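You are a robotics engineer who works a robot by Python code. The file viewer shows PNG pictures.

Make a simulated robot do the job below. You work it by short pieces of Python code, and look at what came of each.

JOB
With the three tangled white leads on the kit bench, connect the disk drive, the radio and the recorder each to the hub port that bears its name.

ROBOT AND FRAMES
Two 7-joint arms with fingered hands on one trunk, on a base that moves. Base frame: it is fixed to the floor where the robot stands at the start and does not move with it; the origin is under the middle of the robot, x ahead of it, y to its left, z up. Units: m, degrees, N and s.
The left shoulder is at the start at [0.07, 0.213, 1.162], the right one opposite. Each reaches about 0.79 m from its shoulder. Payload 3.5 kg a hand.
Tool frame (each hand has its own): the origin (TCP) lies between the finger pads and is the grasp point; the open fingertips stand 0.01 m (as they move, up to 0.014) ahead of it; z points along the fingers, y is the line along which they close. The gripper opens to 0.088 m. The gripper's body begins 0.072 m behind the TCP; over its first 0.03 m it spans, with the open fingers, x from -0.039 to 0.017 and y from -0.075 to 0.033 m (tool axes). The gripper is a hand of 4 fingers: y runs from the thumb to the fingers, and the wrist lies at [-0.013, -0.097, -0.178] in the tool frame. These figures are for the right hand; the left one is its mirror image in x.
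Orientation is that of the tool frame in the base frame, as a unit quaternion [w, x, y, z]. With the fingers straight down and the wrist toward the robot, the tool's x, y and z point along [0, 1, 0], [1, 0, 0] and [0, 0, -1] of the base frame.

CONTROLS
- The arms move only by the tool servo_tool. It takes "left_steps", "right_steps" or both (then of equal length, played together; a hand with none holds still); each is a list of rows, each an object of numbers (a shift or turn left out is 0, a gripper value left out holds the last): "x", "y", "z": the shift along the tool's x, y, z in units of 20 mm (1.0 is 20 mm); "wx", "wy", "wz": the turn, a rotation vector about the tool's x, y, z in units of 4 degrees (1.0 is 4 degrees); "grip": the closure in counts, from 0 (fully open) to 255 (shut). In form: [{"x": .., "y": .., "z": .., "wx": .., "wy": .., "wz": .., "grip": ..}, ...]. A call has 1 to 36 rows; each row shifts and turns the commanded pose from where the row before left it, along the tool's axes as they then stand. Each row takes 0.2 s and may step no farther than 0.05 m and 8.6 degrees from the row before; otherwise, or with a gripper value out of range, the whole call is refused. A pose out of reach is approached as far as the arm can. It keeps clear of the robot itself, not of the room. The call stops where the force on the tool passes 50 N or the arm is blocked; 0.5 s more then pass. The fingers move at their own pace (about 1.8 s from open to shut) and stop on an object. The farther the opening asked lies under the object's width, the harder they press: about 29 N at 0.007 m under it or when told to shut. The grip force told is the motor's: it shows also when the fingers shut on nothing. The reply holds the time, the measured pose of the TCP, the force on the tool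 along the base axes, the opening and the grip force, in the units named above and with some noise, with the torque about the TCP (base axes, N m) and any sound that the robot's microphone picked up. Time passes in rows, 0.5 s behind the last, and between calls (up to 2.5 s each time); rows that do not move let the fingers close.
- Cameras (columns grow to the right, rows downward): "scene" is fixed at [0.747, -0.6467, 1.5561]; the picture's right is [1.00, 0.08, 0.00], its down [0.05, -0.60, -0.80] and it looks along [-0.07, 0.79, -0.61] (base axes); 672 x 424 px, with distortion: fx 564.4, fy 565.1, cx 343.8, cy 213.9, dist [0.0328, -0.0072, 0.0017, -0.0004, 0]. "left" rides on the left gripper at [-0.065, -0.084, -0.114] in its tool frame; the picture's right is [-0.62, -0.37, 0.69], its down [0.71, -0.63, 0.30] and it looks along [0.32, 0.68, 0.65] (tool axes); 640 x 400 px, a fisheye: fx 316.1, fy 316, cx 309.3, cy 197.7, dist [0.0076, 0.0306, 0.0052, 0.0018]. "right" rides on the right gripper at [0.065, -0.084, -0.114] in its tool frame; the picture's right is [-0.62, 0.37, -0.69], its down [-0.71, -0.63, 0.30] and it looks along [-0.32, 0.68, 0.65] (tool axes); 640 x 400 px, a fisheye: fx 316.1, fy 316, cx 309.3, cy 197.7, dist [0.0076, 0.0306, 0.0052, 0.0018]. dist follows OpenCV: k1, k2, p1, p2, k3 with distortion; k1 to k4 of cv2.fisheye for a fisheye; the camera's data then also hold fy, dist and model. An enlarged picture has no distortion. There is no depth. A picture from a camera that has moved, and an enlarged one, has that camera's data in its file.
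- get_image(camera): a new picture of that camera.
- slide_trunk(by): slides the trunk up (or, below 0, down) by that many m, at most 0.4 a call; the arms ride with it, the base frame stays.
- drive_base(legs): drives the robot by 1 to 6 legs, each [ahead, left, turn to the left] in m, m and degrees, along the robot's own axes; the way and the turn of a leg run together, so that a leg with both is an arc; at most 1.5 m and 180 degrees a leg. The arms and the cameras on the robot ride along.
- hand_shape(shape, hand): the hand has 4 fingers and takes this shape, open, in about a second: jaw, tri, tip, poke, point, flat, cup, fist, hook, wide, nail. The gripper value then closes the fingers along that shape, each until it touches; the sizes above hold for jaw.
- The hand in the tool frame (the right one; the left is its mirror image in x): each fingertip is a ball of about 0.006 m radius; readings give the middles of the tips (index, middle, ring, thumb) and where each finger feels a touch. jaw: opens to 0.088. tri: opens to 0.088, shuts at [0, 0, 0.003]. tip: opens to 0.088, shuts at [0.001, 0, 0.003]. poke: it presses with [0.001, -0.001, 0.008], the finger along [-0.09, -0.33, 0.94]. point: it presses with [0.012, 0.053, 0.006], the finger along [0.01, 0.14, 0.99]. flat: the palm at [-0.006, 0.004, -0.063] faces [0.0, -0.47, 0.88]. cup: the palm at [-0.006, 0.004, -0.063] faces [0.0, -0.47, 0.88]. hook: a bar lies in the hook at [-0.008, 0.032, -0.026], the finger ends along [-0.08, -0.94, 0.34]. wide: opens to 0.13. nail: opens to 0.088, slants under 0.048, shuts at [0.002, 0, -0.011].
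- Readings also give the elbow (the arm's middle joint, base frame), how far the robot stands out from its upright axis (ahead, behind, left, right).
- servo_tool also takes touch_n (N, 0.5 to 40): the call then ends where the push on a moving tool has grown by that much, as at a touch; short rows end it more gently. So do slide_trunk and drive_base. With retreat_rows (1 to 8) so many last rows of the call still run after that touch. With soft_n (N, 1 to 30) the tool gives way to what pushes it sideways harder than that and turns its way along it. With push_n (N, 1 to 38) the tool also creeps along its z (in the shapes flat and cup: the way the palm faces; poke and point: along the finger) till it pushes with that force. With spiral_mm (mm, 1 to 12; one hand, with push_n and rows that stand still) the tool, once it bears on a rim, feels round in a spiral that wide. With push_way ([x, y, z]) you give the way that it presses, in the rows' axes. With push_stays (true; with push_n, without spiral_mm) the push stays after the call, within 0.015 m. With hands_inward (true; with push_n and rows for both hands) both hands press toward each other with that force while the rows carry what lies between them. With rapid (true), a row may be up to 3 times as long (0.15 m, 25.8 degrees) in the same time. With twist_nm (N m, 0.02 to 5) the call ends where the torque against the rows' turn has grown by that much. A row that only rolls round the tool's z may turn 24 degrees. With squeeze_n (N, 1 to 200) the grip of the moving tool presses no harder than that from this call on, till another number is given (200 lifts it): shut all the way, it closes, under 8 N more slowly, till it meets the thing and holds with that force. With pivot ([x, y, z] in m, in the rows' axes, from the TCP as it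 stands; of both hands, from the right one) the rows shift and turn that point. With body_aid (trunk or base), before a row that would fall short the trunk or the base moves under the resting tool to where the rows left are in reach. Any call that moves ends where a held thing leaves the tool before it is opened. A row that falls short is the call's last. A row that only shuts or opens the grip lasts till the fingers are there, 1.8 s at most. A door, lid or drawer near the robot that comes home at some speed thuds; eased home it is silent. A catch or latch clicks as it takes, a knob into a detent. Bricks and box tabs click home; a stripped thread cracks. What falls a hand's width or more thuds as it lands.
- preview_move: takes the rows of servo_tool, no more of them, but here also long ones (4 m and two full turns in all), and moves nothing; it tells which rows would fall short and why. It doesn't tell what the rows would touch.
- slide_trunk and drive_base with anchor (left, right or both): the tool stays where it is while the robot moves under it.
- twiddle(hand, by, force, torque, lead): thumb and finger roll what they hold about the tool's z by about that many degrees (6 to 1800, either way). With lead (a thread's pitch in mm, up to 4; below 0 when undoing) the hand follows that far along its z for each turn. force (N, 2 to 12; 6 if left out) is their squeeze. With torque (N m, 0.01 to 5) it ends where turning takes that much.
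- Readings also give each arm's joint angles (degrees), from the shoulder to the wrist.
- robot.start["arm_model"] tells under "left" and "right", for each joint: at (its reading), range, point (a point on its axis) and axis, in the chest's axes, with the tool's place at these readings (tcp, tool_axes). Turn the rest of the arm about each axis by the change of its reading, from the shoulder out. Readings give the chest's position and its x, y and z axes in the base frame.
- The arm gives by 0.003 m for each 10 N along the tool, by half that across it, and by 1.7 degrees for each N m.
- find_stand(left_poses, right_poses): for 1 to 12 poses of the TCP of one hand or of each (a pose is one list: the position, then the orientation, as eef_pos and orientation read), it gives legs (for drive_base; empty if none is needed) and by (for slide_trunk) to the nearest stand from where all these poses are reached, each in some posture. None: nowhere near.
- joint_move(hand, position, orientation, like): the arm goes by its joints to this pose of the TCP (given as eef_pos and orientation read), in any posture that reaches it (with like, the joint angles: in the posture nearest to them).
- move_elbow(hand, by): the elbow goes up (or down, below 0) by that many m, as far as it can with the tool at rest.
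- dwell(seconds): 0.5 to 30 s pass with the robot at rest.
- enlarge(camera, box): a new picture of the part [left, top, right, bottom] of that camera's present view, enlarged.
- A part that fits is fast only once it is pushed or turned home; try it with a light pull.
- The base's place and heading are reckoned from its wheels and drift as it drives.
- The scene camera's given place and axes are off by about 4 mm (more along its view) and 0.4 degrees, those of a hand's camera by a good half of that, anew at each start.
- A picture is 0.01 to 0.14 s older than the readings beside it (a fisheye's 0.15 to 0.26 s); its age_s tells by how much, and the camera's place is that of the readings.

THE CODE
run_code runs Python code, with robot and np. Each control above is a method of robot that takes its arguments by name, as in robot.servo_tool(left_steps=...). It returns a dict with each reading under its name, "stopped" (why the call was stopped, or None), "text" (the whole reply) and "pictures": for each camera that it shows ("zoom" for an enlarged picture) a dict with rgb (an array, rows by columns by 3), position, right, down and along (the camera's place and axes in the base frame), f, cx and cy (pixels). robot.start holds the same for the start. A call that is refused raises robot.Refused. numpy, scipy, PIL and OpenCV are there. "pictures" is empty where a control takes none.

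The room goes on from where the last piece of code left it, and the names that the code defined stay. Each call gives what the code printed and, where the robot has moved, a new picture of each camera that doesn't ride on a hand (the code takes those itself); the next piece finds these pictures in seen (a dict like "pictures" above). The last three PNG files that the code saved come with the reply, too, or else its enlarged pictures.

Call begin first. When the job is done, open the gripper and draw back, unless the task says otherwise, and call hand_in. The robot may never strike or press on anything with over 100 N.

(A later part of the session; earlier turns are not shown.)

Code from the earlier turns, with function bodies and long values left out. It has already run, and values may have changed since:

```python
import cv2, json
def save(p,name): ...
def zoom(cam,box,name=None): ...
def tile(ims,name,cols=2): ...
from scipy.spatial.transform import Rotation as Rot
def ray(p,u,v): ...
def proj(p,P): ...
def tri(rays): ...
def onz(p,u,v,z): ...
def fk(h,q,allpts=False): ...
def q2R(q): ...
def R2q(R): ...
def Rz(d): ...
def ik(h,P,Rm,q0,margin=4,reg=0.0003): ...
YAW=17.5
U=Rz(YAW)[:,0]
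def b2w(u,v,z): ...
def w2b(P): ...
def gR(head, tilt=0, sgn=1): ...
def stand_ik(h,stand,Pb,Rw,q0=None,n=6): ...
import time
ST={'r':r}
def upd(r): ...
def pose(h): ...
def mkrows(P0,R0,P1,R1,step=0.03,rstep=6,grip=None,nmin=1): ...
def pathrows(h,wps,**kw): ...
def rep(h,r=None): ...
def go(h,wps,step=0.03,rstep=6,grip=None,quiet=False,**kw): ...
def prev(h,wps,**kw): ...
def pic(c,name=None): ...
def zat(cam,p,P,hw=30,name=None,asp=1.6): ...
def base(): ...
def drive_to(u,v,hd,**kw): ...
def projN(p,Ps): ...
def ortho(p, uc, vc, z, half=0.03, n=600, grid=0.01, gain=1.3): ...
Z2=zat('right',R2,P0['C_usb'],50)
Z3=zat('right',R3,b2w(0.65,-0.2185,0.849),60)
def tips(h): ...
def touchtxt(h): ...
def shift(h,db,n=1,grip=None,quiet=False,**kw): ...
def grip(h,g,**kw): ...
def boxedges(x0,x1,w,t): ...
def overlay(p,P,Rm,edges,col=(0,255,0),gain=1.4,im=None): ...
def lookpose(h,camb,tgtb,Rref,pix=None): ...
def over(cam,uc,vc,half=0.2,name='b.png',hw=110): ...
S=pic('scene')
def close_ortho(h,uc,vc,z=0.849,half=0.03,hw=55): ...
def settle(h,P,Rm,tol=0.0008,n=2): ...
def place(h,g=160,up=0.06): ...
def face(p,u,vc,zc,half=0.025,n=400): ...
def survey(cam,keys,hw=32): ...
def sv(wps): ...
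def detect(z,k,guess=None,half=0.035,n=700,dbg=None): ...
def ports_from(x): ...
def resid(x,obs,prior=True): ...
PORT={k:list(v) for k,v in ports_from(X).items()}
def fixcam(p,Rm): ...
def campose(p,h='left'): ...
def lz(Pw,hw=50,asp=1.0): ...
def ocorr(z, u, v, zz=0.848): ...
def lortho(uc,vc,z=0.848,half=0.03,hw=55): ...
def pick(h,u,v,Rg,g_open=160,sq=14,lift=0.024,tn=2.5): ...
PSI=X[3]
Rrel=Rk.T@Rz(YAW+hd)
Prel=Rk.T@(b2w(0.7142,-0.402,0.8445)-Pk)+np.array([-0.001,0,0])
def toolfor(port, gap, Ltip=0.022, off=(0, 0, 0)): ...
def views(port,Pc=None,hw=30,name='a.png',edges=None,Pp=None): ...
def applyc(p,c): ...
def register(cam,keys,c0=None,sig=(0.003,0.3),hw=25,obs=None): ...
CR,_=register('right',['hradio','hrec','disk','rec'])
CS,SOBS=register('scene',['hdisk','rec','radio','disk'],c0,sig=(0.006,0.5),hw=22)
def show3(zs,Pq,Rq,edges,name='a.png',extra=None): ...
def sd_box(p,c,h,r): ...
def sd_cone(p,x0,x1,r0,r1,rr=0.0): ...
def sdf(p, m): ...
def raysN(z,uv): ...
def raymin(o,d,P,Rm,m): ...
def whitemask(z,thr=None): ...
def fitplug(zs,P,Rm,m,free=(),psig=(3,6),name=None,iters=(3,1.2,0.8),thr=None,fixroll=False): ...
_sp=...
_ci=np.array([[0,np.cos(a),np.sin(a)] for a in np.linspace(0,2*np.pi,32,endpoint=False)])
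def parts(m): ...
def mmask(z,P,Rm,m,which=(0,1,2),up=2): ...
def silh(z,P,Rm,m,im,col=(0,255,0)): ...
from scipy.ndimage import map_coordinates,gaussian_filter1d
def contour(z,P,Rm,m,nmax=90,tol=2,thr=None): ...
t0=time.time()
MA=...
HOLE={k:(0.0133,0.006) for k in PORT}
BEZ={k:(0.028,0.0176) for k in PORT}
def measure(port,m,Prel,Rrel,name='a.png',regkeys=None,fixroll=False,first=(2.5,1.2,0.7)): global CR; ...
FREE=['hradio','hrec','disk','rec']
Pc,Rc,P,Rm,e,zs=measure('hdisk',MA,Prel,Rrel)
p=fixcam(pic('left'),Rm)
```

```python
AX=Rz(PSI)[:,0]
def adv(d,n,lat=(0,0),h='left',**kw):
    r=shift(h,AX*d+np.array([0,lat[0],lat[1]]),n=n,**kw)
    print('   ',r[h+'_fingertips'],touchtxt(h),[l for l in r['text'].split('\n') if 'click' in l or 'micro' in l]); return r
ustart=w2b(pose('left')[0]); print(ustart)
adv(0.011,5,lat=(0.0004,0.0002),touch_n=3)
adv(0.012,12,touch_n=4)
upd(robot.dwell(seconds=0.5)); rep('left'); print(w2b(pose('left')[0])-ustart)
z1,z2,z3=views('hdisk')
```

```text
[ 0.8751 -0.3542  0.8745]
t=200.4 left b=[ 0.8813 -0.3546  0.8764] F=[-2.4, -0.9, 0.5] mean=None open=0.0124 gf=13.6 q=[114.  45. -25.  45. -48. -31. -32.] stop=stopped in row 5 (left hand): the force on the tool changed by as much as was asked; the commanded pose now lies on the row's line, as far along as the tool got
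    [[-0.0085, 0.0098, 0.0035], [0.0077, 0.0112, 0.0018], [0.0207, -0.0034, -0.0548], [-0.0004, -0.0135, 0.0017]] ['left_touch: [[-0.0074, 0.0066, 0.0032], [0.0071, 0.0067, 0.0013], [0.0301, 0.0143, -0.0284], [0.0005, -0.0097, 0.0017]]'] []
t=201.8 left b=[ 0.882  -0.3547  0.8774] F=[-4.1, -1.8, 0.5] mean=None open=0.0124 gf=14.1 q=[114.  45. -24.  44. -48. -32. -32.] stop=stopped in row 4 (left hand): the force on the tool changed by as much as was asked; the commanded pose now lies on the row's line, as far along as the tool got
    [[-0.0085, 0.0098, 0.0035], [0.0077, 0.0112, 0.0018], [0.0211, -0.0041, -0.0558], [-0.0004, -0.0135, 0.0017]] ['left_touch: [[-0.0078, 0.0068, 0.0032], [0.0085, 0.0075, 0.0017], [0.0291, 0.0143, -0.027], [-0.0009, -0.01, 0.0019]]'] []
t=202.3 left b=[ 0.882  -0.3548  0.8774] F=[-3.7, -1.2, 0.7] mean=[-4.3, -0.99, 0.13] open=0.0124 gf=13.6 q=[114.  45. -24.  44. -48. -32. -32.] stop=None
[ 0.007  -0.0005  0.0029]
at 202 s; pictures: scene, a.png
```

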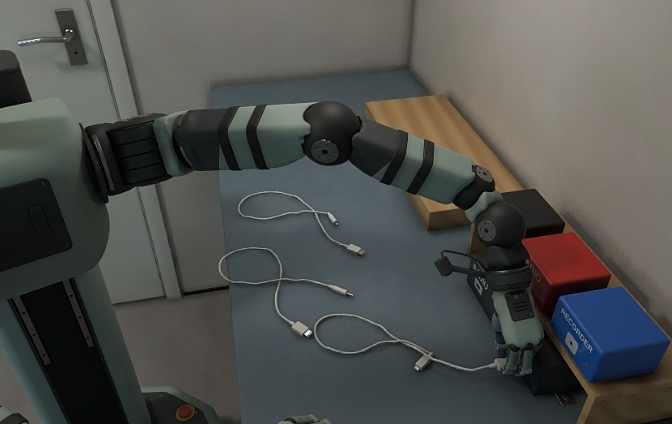

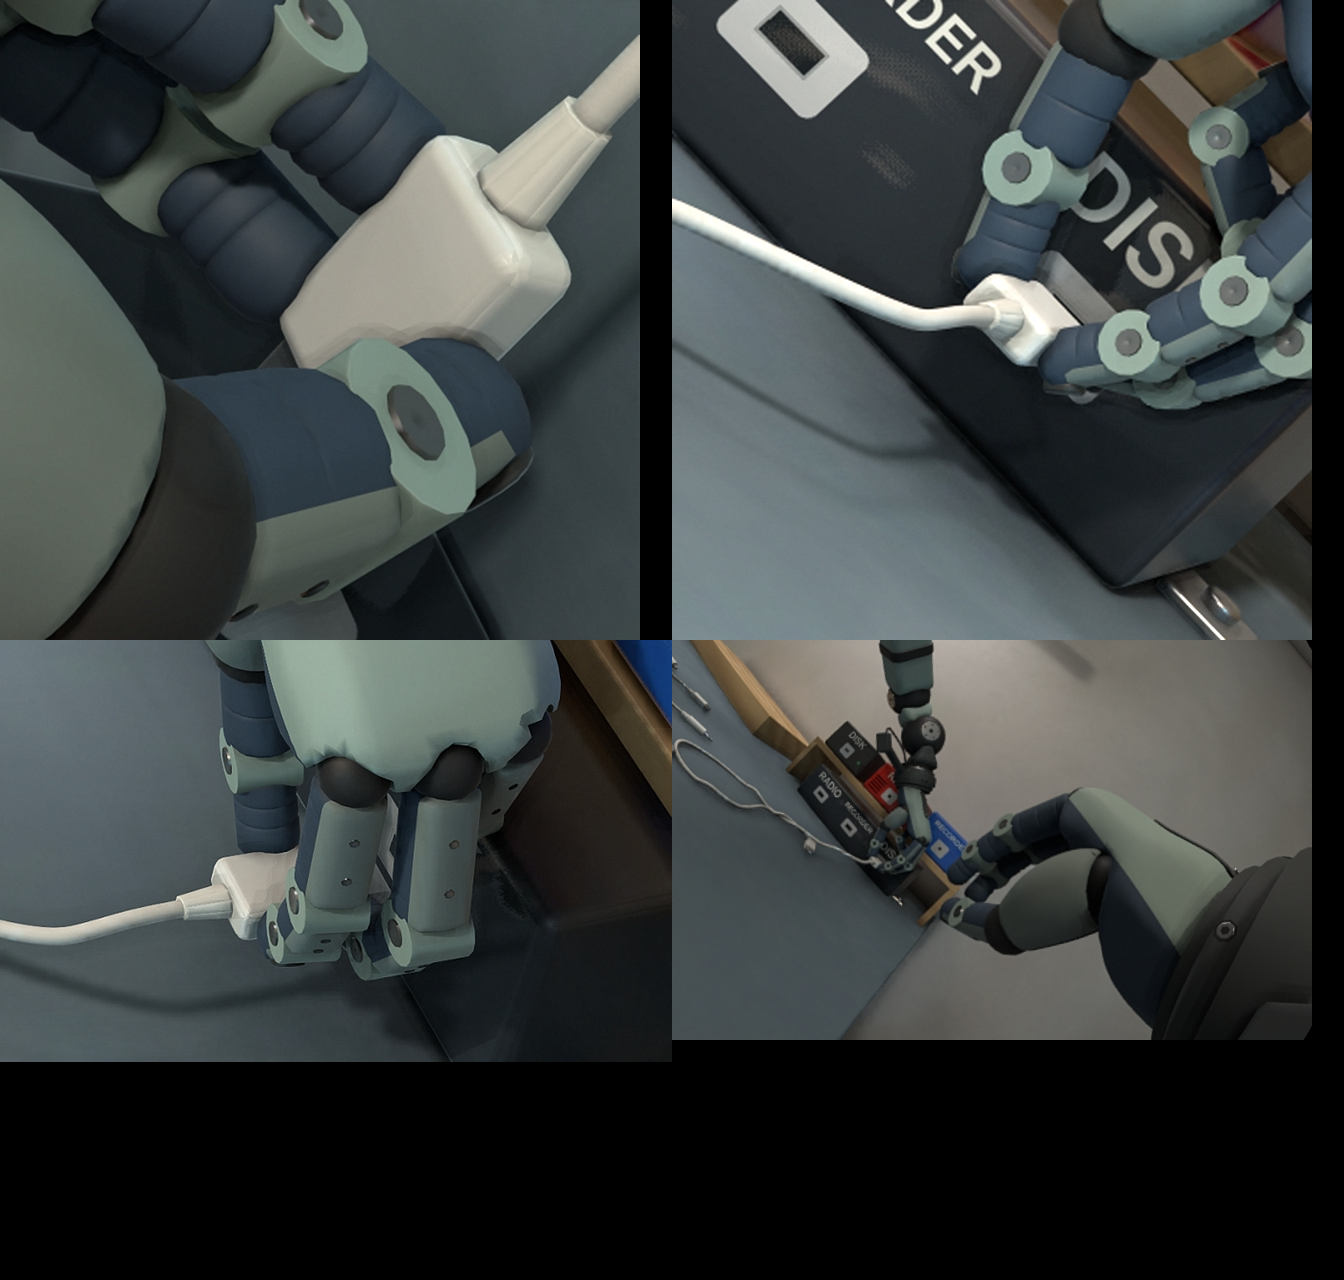

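```python
shift('left',(-0.02,0,0),n=3)
shift('left',(-0.035,-0.01,-0.012),n=4)
place('left',up=0.06)
upd(robot.hand_shape(shape='tip',hand='left'))
Rg=gR(0,40)
wp=[(b2w(0.835,-0.385,0.895),Rg)]
prev('left',wp+[(b2w(0.82,-0.365,0.848),Rg),(b2w(0.89,-0.352,0.875),Rg)])
go('left',wp,grip=165); print(ST['r']['left_fingertips'])
o1,zz=lortho(0.825,-0.362); p=pic('left'); tile([o1,p['rgb']],'a.png')
```

```text
t=203.3 left b=[ 0.8619 -0.3554  0.8765] F=[-0.2, -0.6, -0.4] mean=None open=0.0123 gf=14.1 q=[120.  40. -31.  56. -48. -25. -33.] stop=None
t=204.6 left b=[ 0.8263 -0.3638  0.8646] F=[0.5, -0.4, -0.6] mean=None open=0.0123 gf=13.9 q=[122.  34. -35.  68. -47. -17. -36.] stop=None
t=207.0 left b=[ 0.8262 -0.366   0.8504] F=[-1.0, 0.6, 1.9] mean=None open=0.0121 gf=14.3 q=[120.  35. -33.  67. -46. -16. -36.] stop=stopped in row 9 (left hand): the force on the tool changed by as much as was asked; the commanded pose now lies on the row's line, as far along as the tool got
t=209.3 left b=[ 0.8268 -0.3657  0.8509] F=[0.5, -0.6, 1.4] mean=[-0.06, -0.1, 0.87] open=0.0349 gf=0.0 q=[120.  35. -33.  67. -46. -16. -36.] stop=None
t=210.7 left b=[ 0.8273 -0.3661  0.9105] F=[0.8, 0.5, -0.4] mean=None open=0.0335 gf=0.0 q=[129.  32. -37.  69. -48. -22. -34.] stop=None
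every row is in reach
left fingertips at the last pose, as now bent (base frame): [[0.971, -0.113, 0.873], [0.936, -0.069, 0.909], [0.939, -0.065, 0.924], [0.94, -0.019, 0.874]]
t=214.8 left b=[ 0.8354 -0.3831  0.8932] F=[1.0, 0.3, -0.4] mean=None open=0.0301 gf=0.0 q=[125.  10. -41.  95. -28.  22. -50.] stop=None
   err mm [ 0.4  1.9 -1.8] deg 0.35
[[-0.0003, 0.0205, 0.0029], [0.007, -0.0034, -0.0401], [0.021, -0.0055, -0.0467], [0.0001, -0.0222, 0.0022]]
at 215 s; pictures: scene, a.png
```

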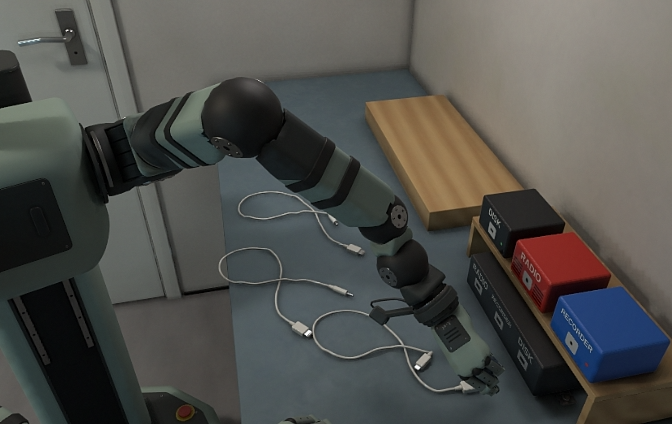

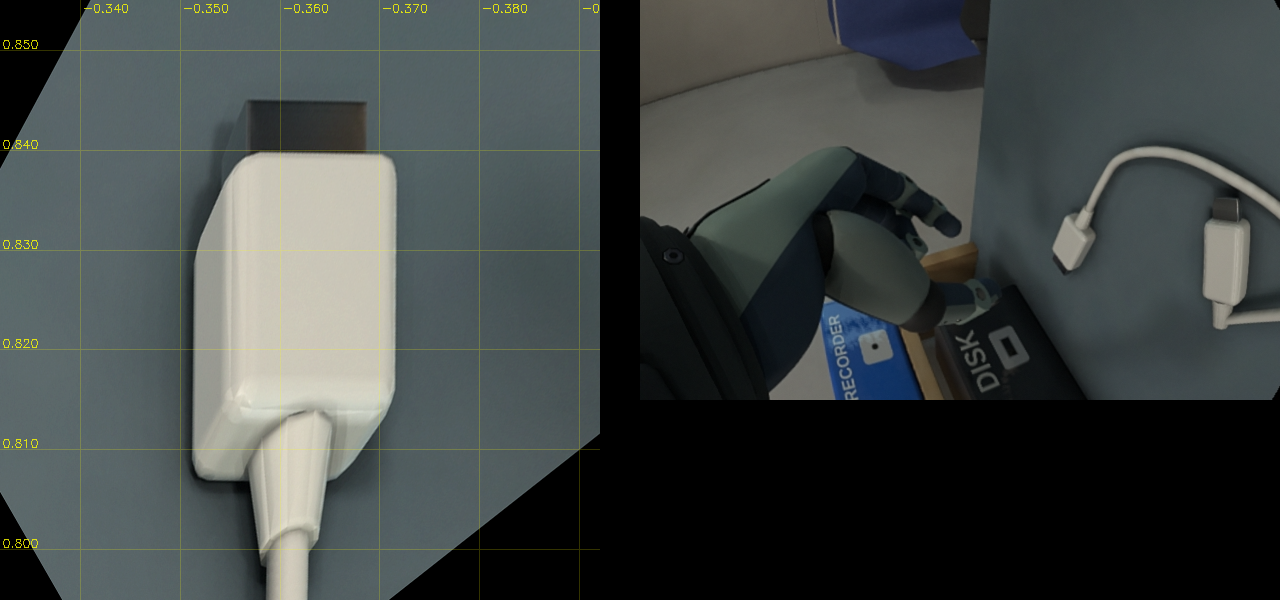

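```python
def onbench(zz,u,v,hd,m,name=None):
    zc=0.84+(m['W'] if m['round'] else m['T'])/2000
    Pc,Rc,_=fitplug([zz],b2w(u,v,zc),Rz(YAW+hd),m,iters=(2,1,0.6),name=name,fixroll=m['round'])
    o=zz['position']; Pc=o+(Pc-o)*(zc-o[2])/(Pc[2]-o[2]); h=np.degrees(np.arctan2(Rc[1,0],Rc[0,0]))-YAW
    print('on bench',w2b(Pc),round(h,1)); return w2b(Pc),h
def pick2(c,hd,tilt=40,back=0.002,sq=14,g_open=165,lift=0.024):
    d=Rz(hd)[:,0]; t=c-d*(back+0.003*np.sin(np.radians(tilt))); h='left'; Rg=gR(hd,tilt)
    go(h,[(b2w(t[0],t[1],0.875),Rg)],grip=g_open,quiet=True)
    go(h,[(b2w(t[0],t[1],0.858),Rg)],step=0.008,quiet=True)
    P,_=campose(pic(h),h); P=(P+pose(h)[0])/2; e=w2b(b2w(t[0],t[1],0)-P); print('corr',e[:2])
    shift(h,(e[0]*0.8,e[1]*0.8,-0.006),n=4)
    shift(h,(0,0,-0.008),n=8,touch_n=2.5); print(tips(h)[[0,3]])
    Pk,Rk=campose(pic(h),h); print('cam-based',w2b(Pk))
    grip(h,255,squeeze_n=sq)
    shift(h,(0,0,lift),n=4); print(ST['r'][h+'_fingertips'],touchtxt(h))
    return Rk.T@(b2w(*c)-Pk),Rk.T@Rz(YAW+hd)
def inhand(Prel,Rrel,m,name='a.png'):
    z1=lz(pose('left')[0],55); P,Rm=z1['tool']
    Pc,Rc,_=fitplug([z1],P+Rm@Prel,Rm@Rrel,m,iters=(2.5,1.2,0.7),psig=(2,6),name=name,fixroll=m['round'])
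    print('prior',np.round(Prel*1000,1),'fit',np.round(Rm.T@(Pc-P)*1000,1),'turn',np.round(np.degrees(Rot.from_matrix(Rrel.T@Rm.T@Rc).as_rotvec()),1))
    return Rm.T@(Pc-P),Rm.T@Rc
c,hd=onbench(zz,0.8255,-0.363,0,MA,'b.png')
Prel,Rrel=pick2(c,hd)
Prel,Rrel=inhand(Prel,Rrel,MA)
```

```text
plug [ 0.8224 -0.361   0.8481] yaw,pitch(down+),roll [-0.8  0.6  2.1] {}
on bench [ 0.8267 -0.3634  0.8445] -0.8
corr [-0.      0.0006]
t=218.1 left b=[ 0.8229 -0.3635  0.8517] F=[-0.3, 0.9, 0.0] mean=None open=0.0303 gf=0.0 q=[121.  12. -40.  99. -31.  30. -54.] stop=None
t=219.9 left b=[ 0.8241 -0.3649  0.8496] F=[0.7, 0.1, 1.9] mean=None open=0.0318 gf=0.1 q=[120.  13. -40.  98. -30.  30. -54.] stop=stopped in row 6 (left hand): the force on the tool changed by as much as was asked; the commanded pose now lies on the row's line, as far along as the tool got
[[ 0.8254 -0.3854  0.8472]
 [ 0.8263 -0.3417  0.8481]]
cam-based [ 0.8247 -0.363   0.8473]
t=221.0 left b=[ 0.8238 -0.3646  0.8491] F=[0.7, -0.7, 1.3] mean=[-0.15, 0.3, 1.34] open=0.0134 gf=3.1 q=[120.  13. -40.  98. -31.  30. -54.] stop=None
[[0.0006, 0.013, 0.0037], [0.007, -0.0034, -0.0401], [0.021, -0.0055, -0.0467], [0.0, -0.0145, 0.0033]] ['left_touch: [[-0.0016, 0.0135, 0.0079], -, -, [0.0002, -0.0089, 0.003]]']
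t=222.2 left b=[ 0.8235 -0.3653  0.8734] F=[0.1, 0.1, -0.3] mean=None open=0.0137 gf=6.1 q=[124.  12. -41. 100. -32.  28. -54.] stop=None
[[0.0002, 0.0104, 0.0033], [0.0076, -0.0027, -0.0474], [0.0219, -0.0061, -0.0523], [0.0001, -0.0142, 0.0013]] ['left_touch: [[0.0001, 0.0081, 0.002], -, -, [0.0013, -0.0097, 0.0025]]']
plug [ 0.8265 -0.364   0.8698] yaw,pitch(down+),roll [-0.8 -1.2  1.8] {}
prior [-0.2  0.3  3.5] fit [-0.5 -0.4  3.6] turn [ 1.8 -1.3  0.1]
at 222 s; pictures: scene, b.png, a.png
```

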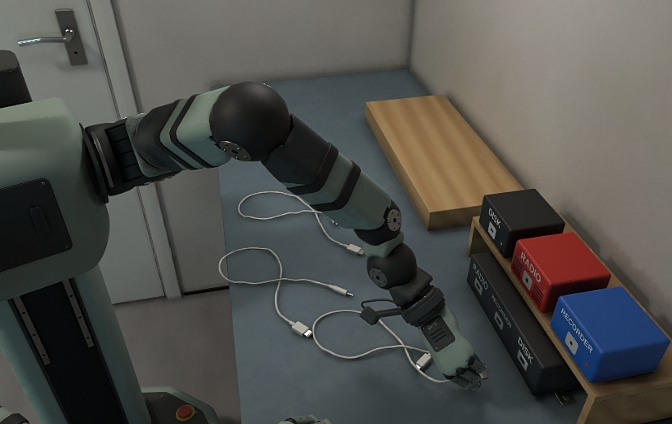

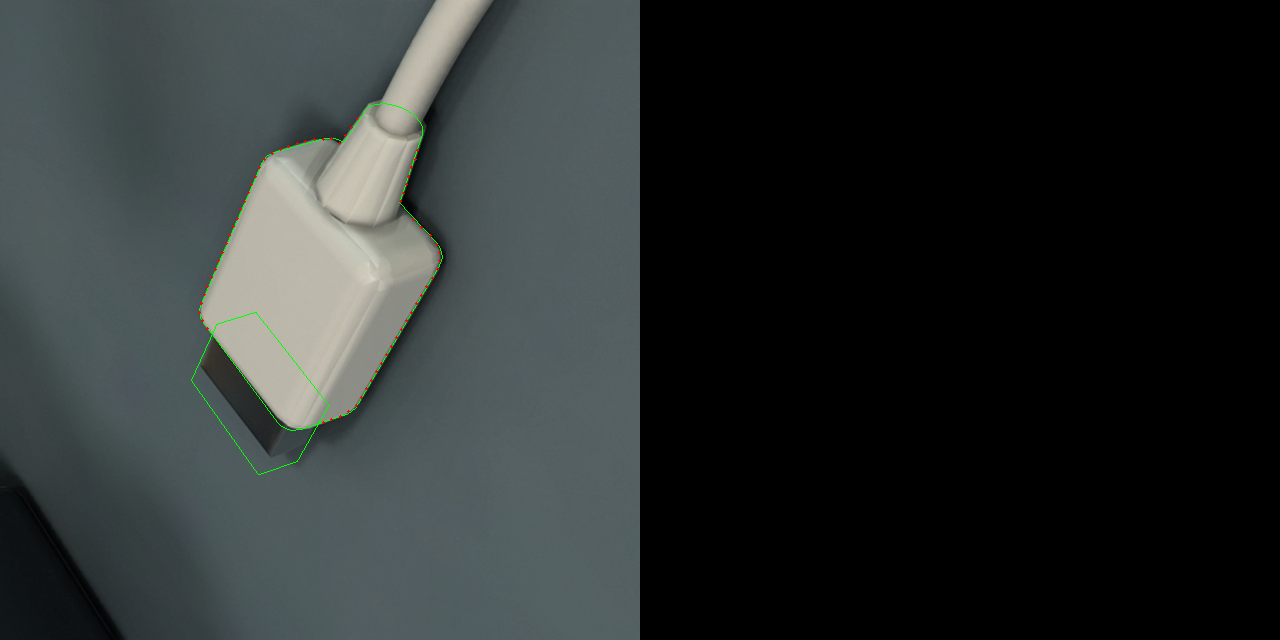

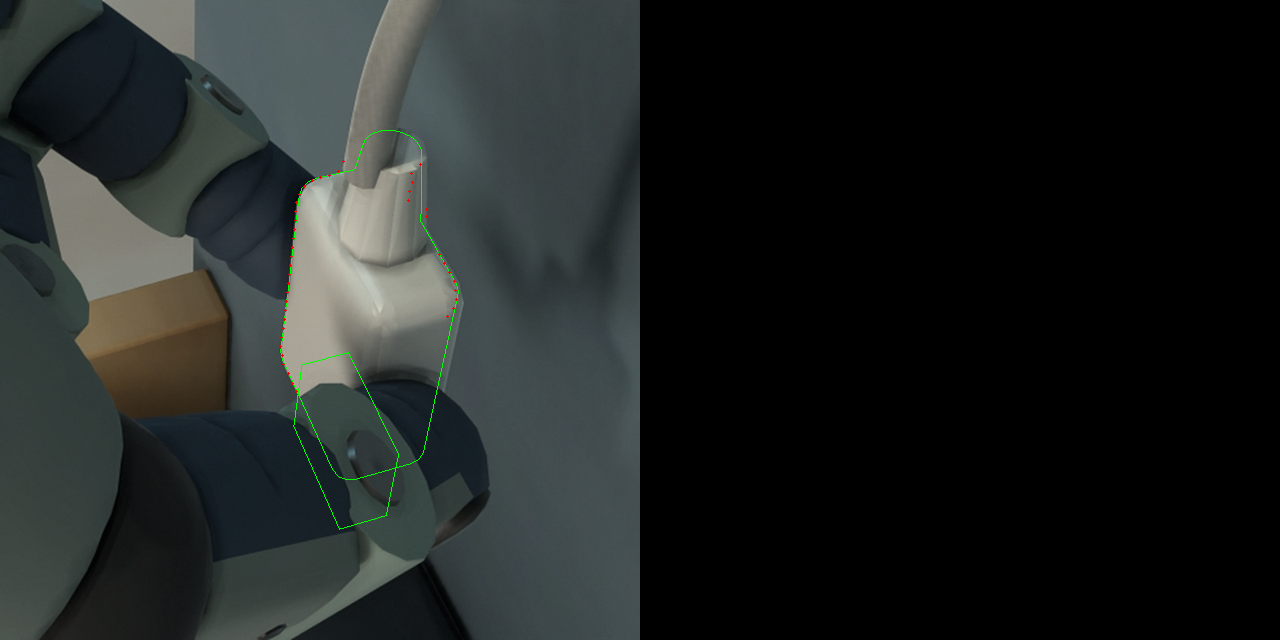

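```python
upd(robot.dwell(seconds=1)); rep('left'); print(ST['r']['left_fingertips'],touchtxt('left'))
grip('left',255,squeeze_n=16)
upd(robot.dwell(seconds=1)); rep('left'); print(ST['r']['left_fingertips'],touchtxt('left'))
MA.update(Lr=9,Lm=10)
Prel,Rrel=inhand(Prel,Rrel,MA)
```

```text
t=223.2 left b=[ 0.8236 -0.3654  0.8732] F=[0.3, -0.7, 0.5] mean=[-0.09, -0.13, -0.36] open=0.0137 gf=6.2 q=[124.  12. -41. 100. -32.  28. -54.] stop=None
[[0.0002, 0.0104, 0.0033], [0.0069, -0.0015, -0.0492], [0.0209, -0.0044, -0.0548], [0.0001, -0.0142, 0.0013]] ['left_touch: [[-0.0008, 0.0078, 0.0029], -, -, [-0.0004, -0.0089, 0.002]]']
t=223.9 left b=[ 0.8236 -0.3654  0.8732] F=[-0.1, 0.5, 0.5] mean=[-0.02, 0.12, -0.01] open=0.015 gf=7.1 q=[124.  12. -41. 100. -32.  28. -54.] stop=None
[[-0.0005, 0.0118, 0.0032], [0.0069, -0.0015, -0.0492], [0.0209, -0.0044, -0.0548], [-0.0002, -0.0127, 0.0016]] ['left_touch: [[0.0001, 0.0077, 0.002], -, -, [0.0007, -0.0095, 0.0023]]']
t=225.0 left b=[ 0.8236 -0.3654  0.8732] F=[-0.6, -0.6, -0.6] mean=[-0.11, 0.18, -0.15] open=0.015 gf=7.5 q=[124.  12. -41. 100. -32.  28. -54.] stop=None
[[-0.0005, 0.0118, 0.0032], [0.0069, -0.0015, -0.0492], [0.0209, -0.0044, -0.0548], [-0.0002, -0.0127, 0.0016]] ['left_touch: [[0.0007, 0.0084, 0.0034], -, -, [0.0, -0.009, 0.0019]]']
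plug [ 0.8257 -0.3639  0.8698] yaw,pitch(down+),roll [ 0.2 -1.1 -1.6] {}
prior [-0.5 -0.4  3.6] fit [-1.  -0.6  2.8] turn [-3.4  0.   1. ]
at 225 s; pictures: scene, a.png
```

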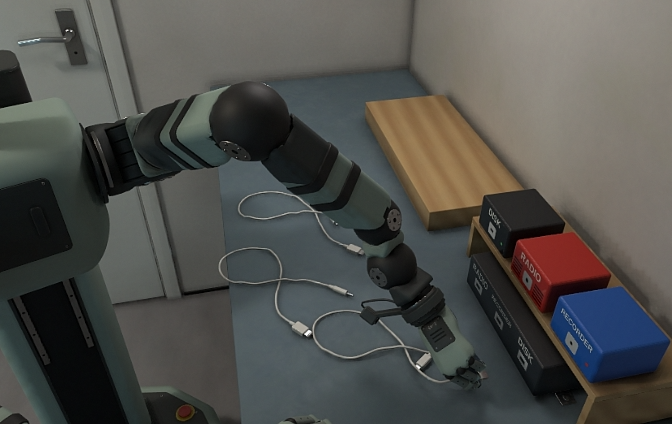

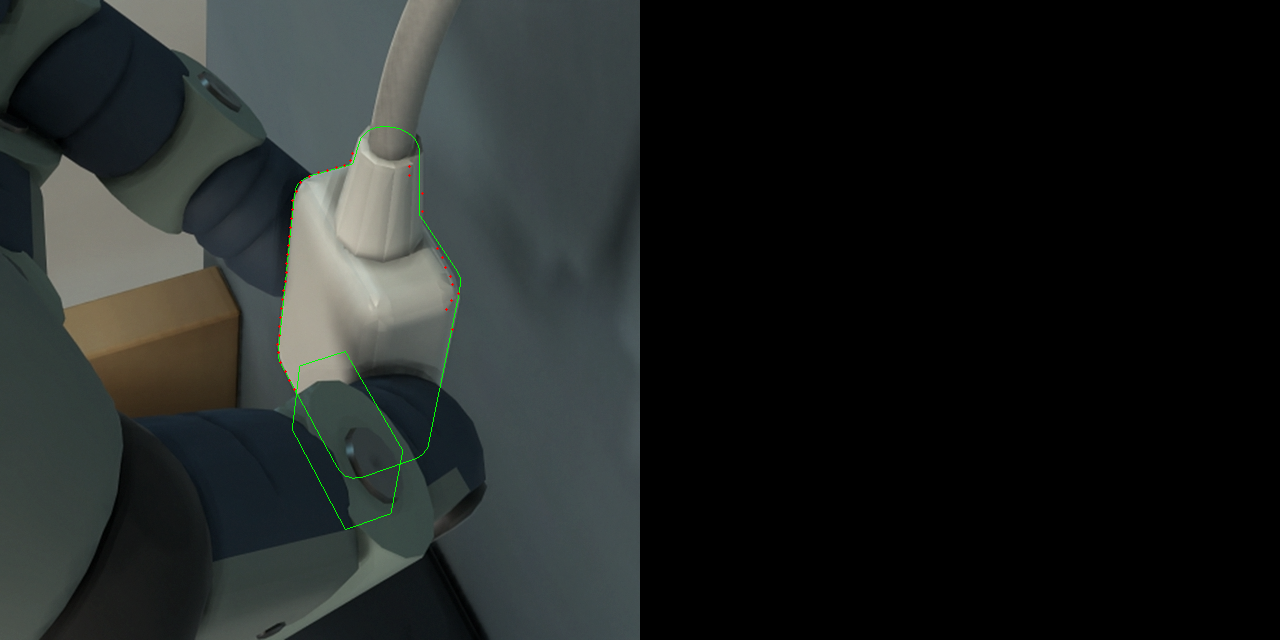

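```python
grip('left',255,squeeze_n=30)
upd(robot.dwell(seconds=1)); rep('left'); print(ST['r']['left_fingertips'],touchtxt('left'))
Prel,Rrel=inhand(Prel,Rrel,MA,name='b.png')
def goc(P1,R1,step=0.015,rstep=4,via=()):
    # move so that the camera-derived tool pose lands on P1,R1
    Pc_,Rc_=campose(pic('left')); P,Rm=pose('left')
    go('left',list(via)+[(P1+(P-Pc_),R1@Rc_.T@Rm)],step=step,rstep=rstep,quiet=True); upd(robot.dwell(seconds=0.5)); rep('left')
Pt,Rt=toolfor('hdisk',0.012,Ltip=0.0225)
goc(Pt,Rt)
Pc,Rc,P,Rm,e,zs=measure('hdisk',MA,Prel,Rrel)
```

```text
t=225.7 left b=[ 0.8236 -0.3654  0.8732] F=[0.0, 0.5, 0.0] mean=[0.09, 0.15, -0.2] open=0.0132 gf=13.2 q=[124.  12. -41. 100. -32.  28. -54.] stop=None
[[-0.0008, 0.0114, 0.0032], [0.007, -0.0016, -0.0493], [0.0209, -0.0044, -0.0548], [0.0016, -0.0131, 0.0027]] ['left_touch: [[-0.0012, 0.0083, 0.0028], -, -, [0.0008, -0.0089, 0.0019]]']
t=226.7 left b=[ 0.8236 -0.3654  0.8732] F=[0.4, 0.1, 0.0] mean=[-0.15, -0.14, -0.26] open=0.0132 gf=12.6 q=[124.  12. -41. 100. -32.  28. -54.] stop=None
[[-0.0008, 0.0114, 0.0032], [0.007, -0.0016, -0.0493], [0.0209, -0.0044, -0.0548], [0.0016, -0.0131, 0.0027]] ['left_touch: [[-0.0014, 0.0086, 0.0028], -, -, [0.0002, -0.0089, 0.0016]]']
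plug [ 0.826  -0.364   0.8701] yaw,pitch(down+),roll [-1.  -1.2  3.4] {}
prior [-1.  -0.6  2.8] fit [-0.7 -0.5  2.8] turn [ 4.9 -0.1 -1.3]
t=228.5 left b=[ 0.8702 -0.3518  0.8748] F=[0.1, 0.1, -0.1] mean=[0.01, -0.59, -0.43] open=0.0131 gf=12.9 q=[122.  20. -44.  91. -36.  25. -54.] stop=None
hradio [-0.  -0.  -0.1]
hrec [ 0.   0.3 -0.1]
disk not found
rec [-0.   0.1 -0.1]
right [-0.3259  1.6513  1.3629] [-0.0919  0.243  -0.0438] rms 0.0628682167283564
left only: plug [ 0.8725 -0.3503  0.8711] yaw,pitch(down+),roll [ 3.6  1.  -2.2] {}
all: plug [ 0.8718 -0.3497  0.8712] yaw,pitch(down+),roll [ 2.8  1.  -4. ] {}
right+scene: plug [ 0.8711 -0.3498  0.8712] yaw,pitch(down+),roll [ 3.3  0.3 -2.7] {}
joint: plug [ 0.8711 -0.3499  0.8712] yaw,pitch(down+),roll [ 3.1  0.5 -2.6] {}
tip - port (mm: along, left, up) [-14.7   2.6  -1.1]  in tool [-2.6 -0.9  1.8] left-only in tool [-1.5 -0.5  2.7]
at 228 s; pictures: scene, b.png, a.png
```

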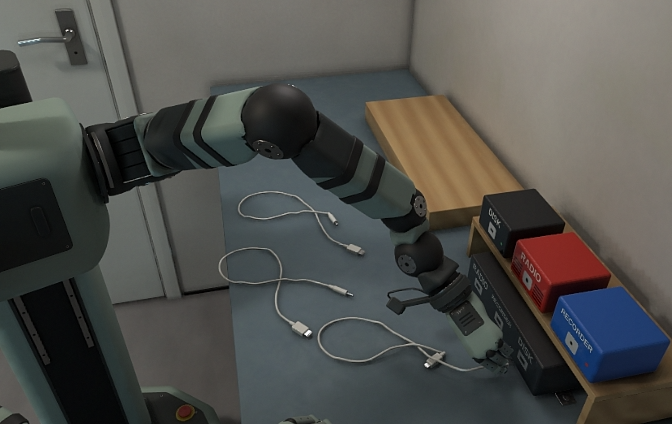

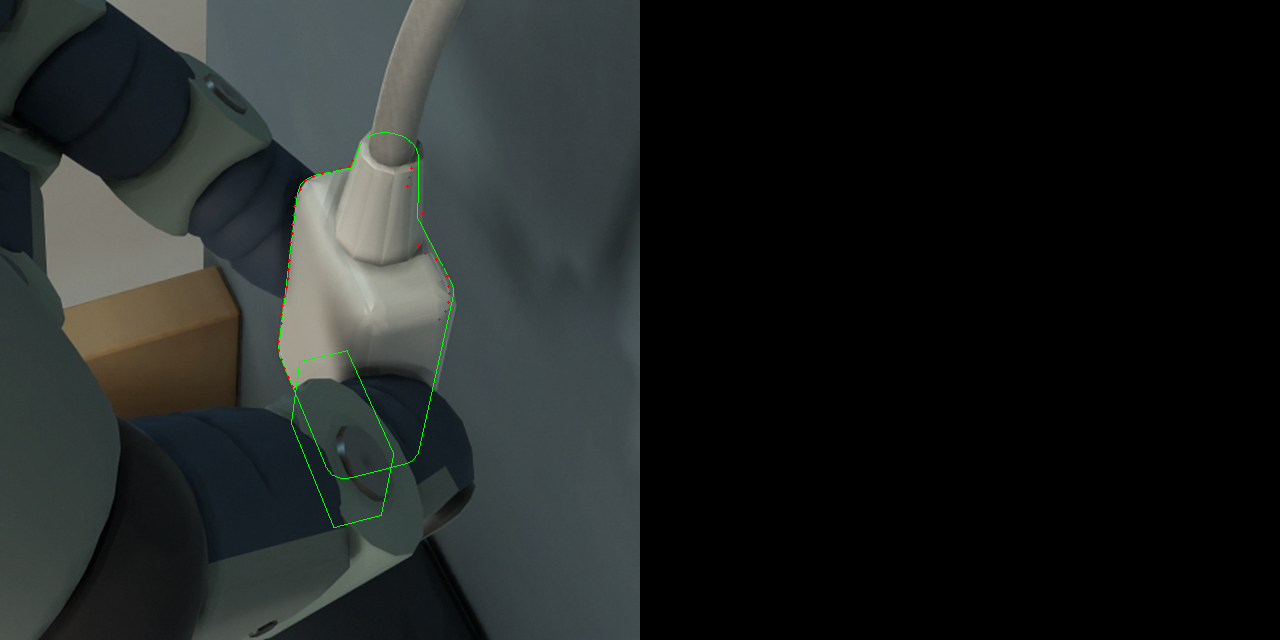

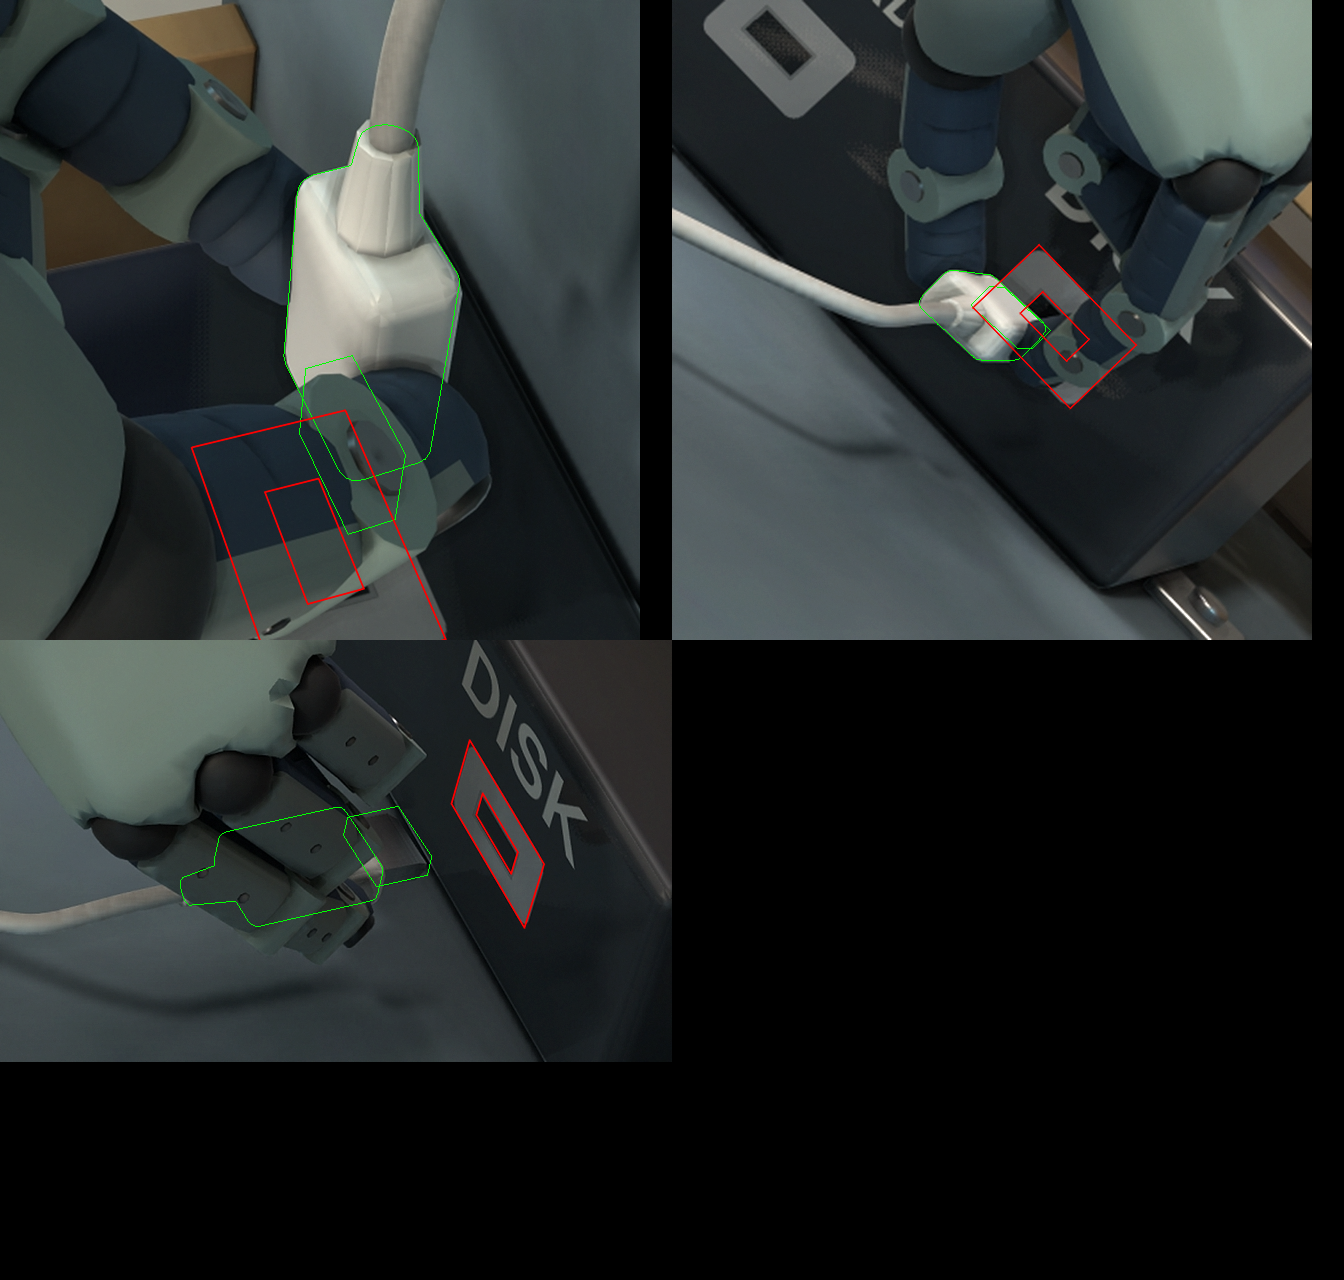

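```python
def correct(port,m,Pc,Rc,gap,gain=1.0,roundp=False):
    Rp=Rz(YAW+PSI)
    if m['round']:
        ax=np.cross(Rc[:,0],Rp[:,0]); dR=Rot.from_rotvec(ax*gain).as_matrix()
    else: dR=Rot.from_rotvec(Rot.from_matrix(Rp@Rc.T).as_rotvec()*gain).as_matrix()
    tip=Pc+Rc[:,0]*(m['L']/2+m['Lm'])/1000; tgt=b2w(*PORT[port])-Rp[:,0]*gap
    P,Rm=pose('left'); go('left',[(tgt+dR@(P-tip),dR@Rm)],step=0.004,rstep=1.5,quiet=True); upd(robot.dwell(seconds=0.5)); rep('left')
Prel,Rrel=Rm.T@(Pc-P),Rm.T@Rc
correct('hdisk',MA,Pc,Rc,0.006,gain=0.9)
Pc,Rc,P,Rm,e,zs=measure('hdisk',MA,Prel,Rrel)
```

```text
t=230.0 left b=[ 0.8804 -0.3537  0.8753] F=[1.1, 0.1, 0.0] mean=[0.28, -0.5, -0.16] open=0.0132 gf=13.1 q=[121.  20. -44.  87. -36.  21. -55.] stop=None
hradio [-0.  -0.1 -0. ]
hrec [-0.  -0.1 -0.2]
disk not found
rec [-0.  -0.1  0. ]
right [-0.2349  1.7021  1.4347] [-0.079   0.2558 -0.0303] rms 0.04792498660051684
left only: plug [ 0.8793 -0.351   0.8727] yaw,pitch(down+),roll [-0.5  1.1  1.8] {}
all: plug [ 0.8798 -0.3514  0.8727] yaw,pitch(down+),roll [-1.3  0.7  2.8] {}
right+scene: plug [ 0.8789 -0.3515  0.8729] yaw,pitch(down+),roll [-0.9  0.4  1.7] {}
joint: plug [ 0.8789 -0.3516  0.8729] yaw,pitch(down+),roll [-1.2  0.8  2.1] {}
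tip - port (mm: along, left, up) [-7.  -1.   0.5]  in tool [-2.3 -0.6  1.7] left-only in tool [-2.  -1.2  2.1]
at 230 s; pictures: scene, a.png
```

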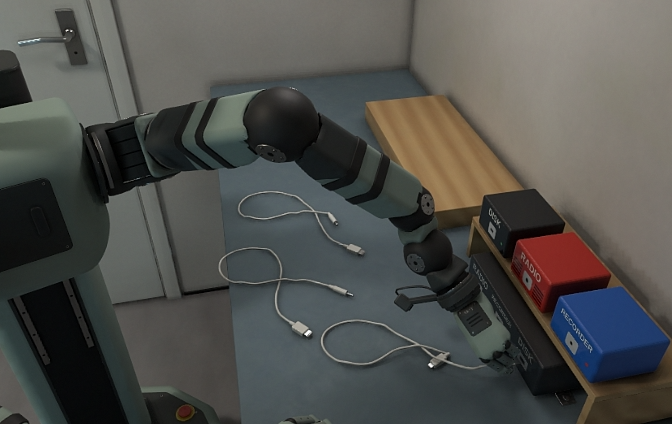

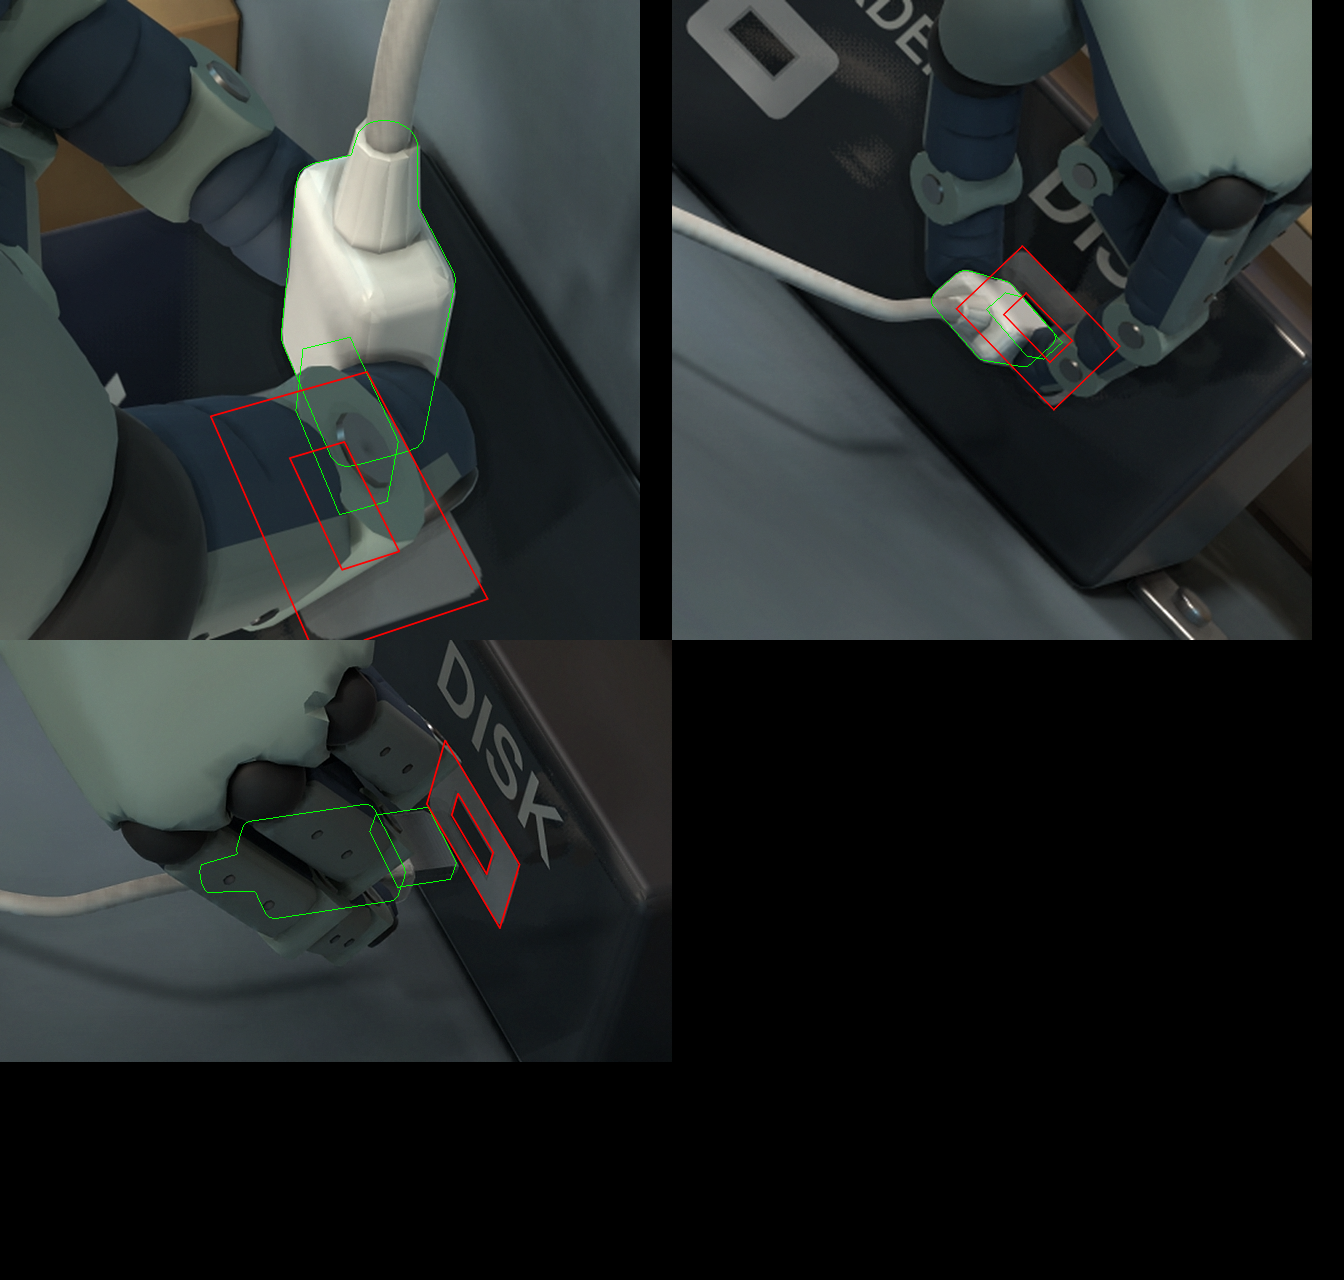

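```python
ustart=w2b(pose('left')[0])
adv(0.004,3,lat=(0.0008,-0.0004),touch_n=3)
adv(0.014,14,touch_n=3)
upd(robot.dwell(seconds=0.5)); rep('left'); print(w2b(pose('left')[0])-ustart)
z1,z2,z3=views('hdisk',hw=22)
```

```text
t=231.2 left b=[ 0.8838 -0.3524  0.8751] F=[0.1, 0.3, -0.4] mean=None open=0.0132 gf=13.0 q=[121.  20. -44.  86. -36.  21. -55.] stop=None
    [[-0.0025, 0.0107, 0.003], [0.007, -0.0016, -0.0493], [0.0209, -0.0044, -0.0548], [0.0, -0.0134, 0.0016]] ['left_touch: [[-0.0012, 0.0085, 0.0033], -, -, [0.0005, -0.0088, 0.0023]]'] []
t=233.6 left b=[ 0.8872 -0.3534  0.8765] F=[-0.2, -1.1, -0.6] mean=None open=0.0116 gf=22.9 q=[120.  21. -44.  85. -36.  20. -54.] stop=stopped in row 8 (left hand): the force on the tool changed by as much as was asked; the commanded pose now lies on the row's line, as far along as the tool got
    [[-0.0017, 0.0116, 0.0031], [0.007, -0.0016, -0.0493], [0.0209, -0.0044, -0.0548], [-0.0018, -0.0119, 0.0013]] ['left_touch: [[-0.0016, 0.0082, 0.0025], -, -, [-0.0019, -0.009, 0.0023]]'] []
t=234.1 left b=[ 0.8874 -0.3517  0.8763] F=[-1.6, -0.8, 0.1] mean=[-1.05, -1.29, -0.08] open=0.0117 gf=12.9 q=[120.  21. -44.  85. -36.  20. -54.] stop=None
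[0.007 0.002 0.001]
at 234 s; pictures: scene, a.png
```

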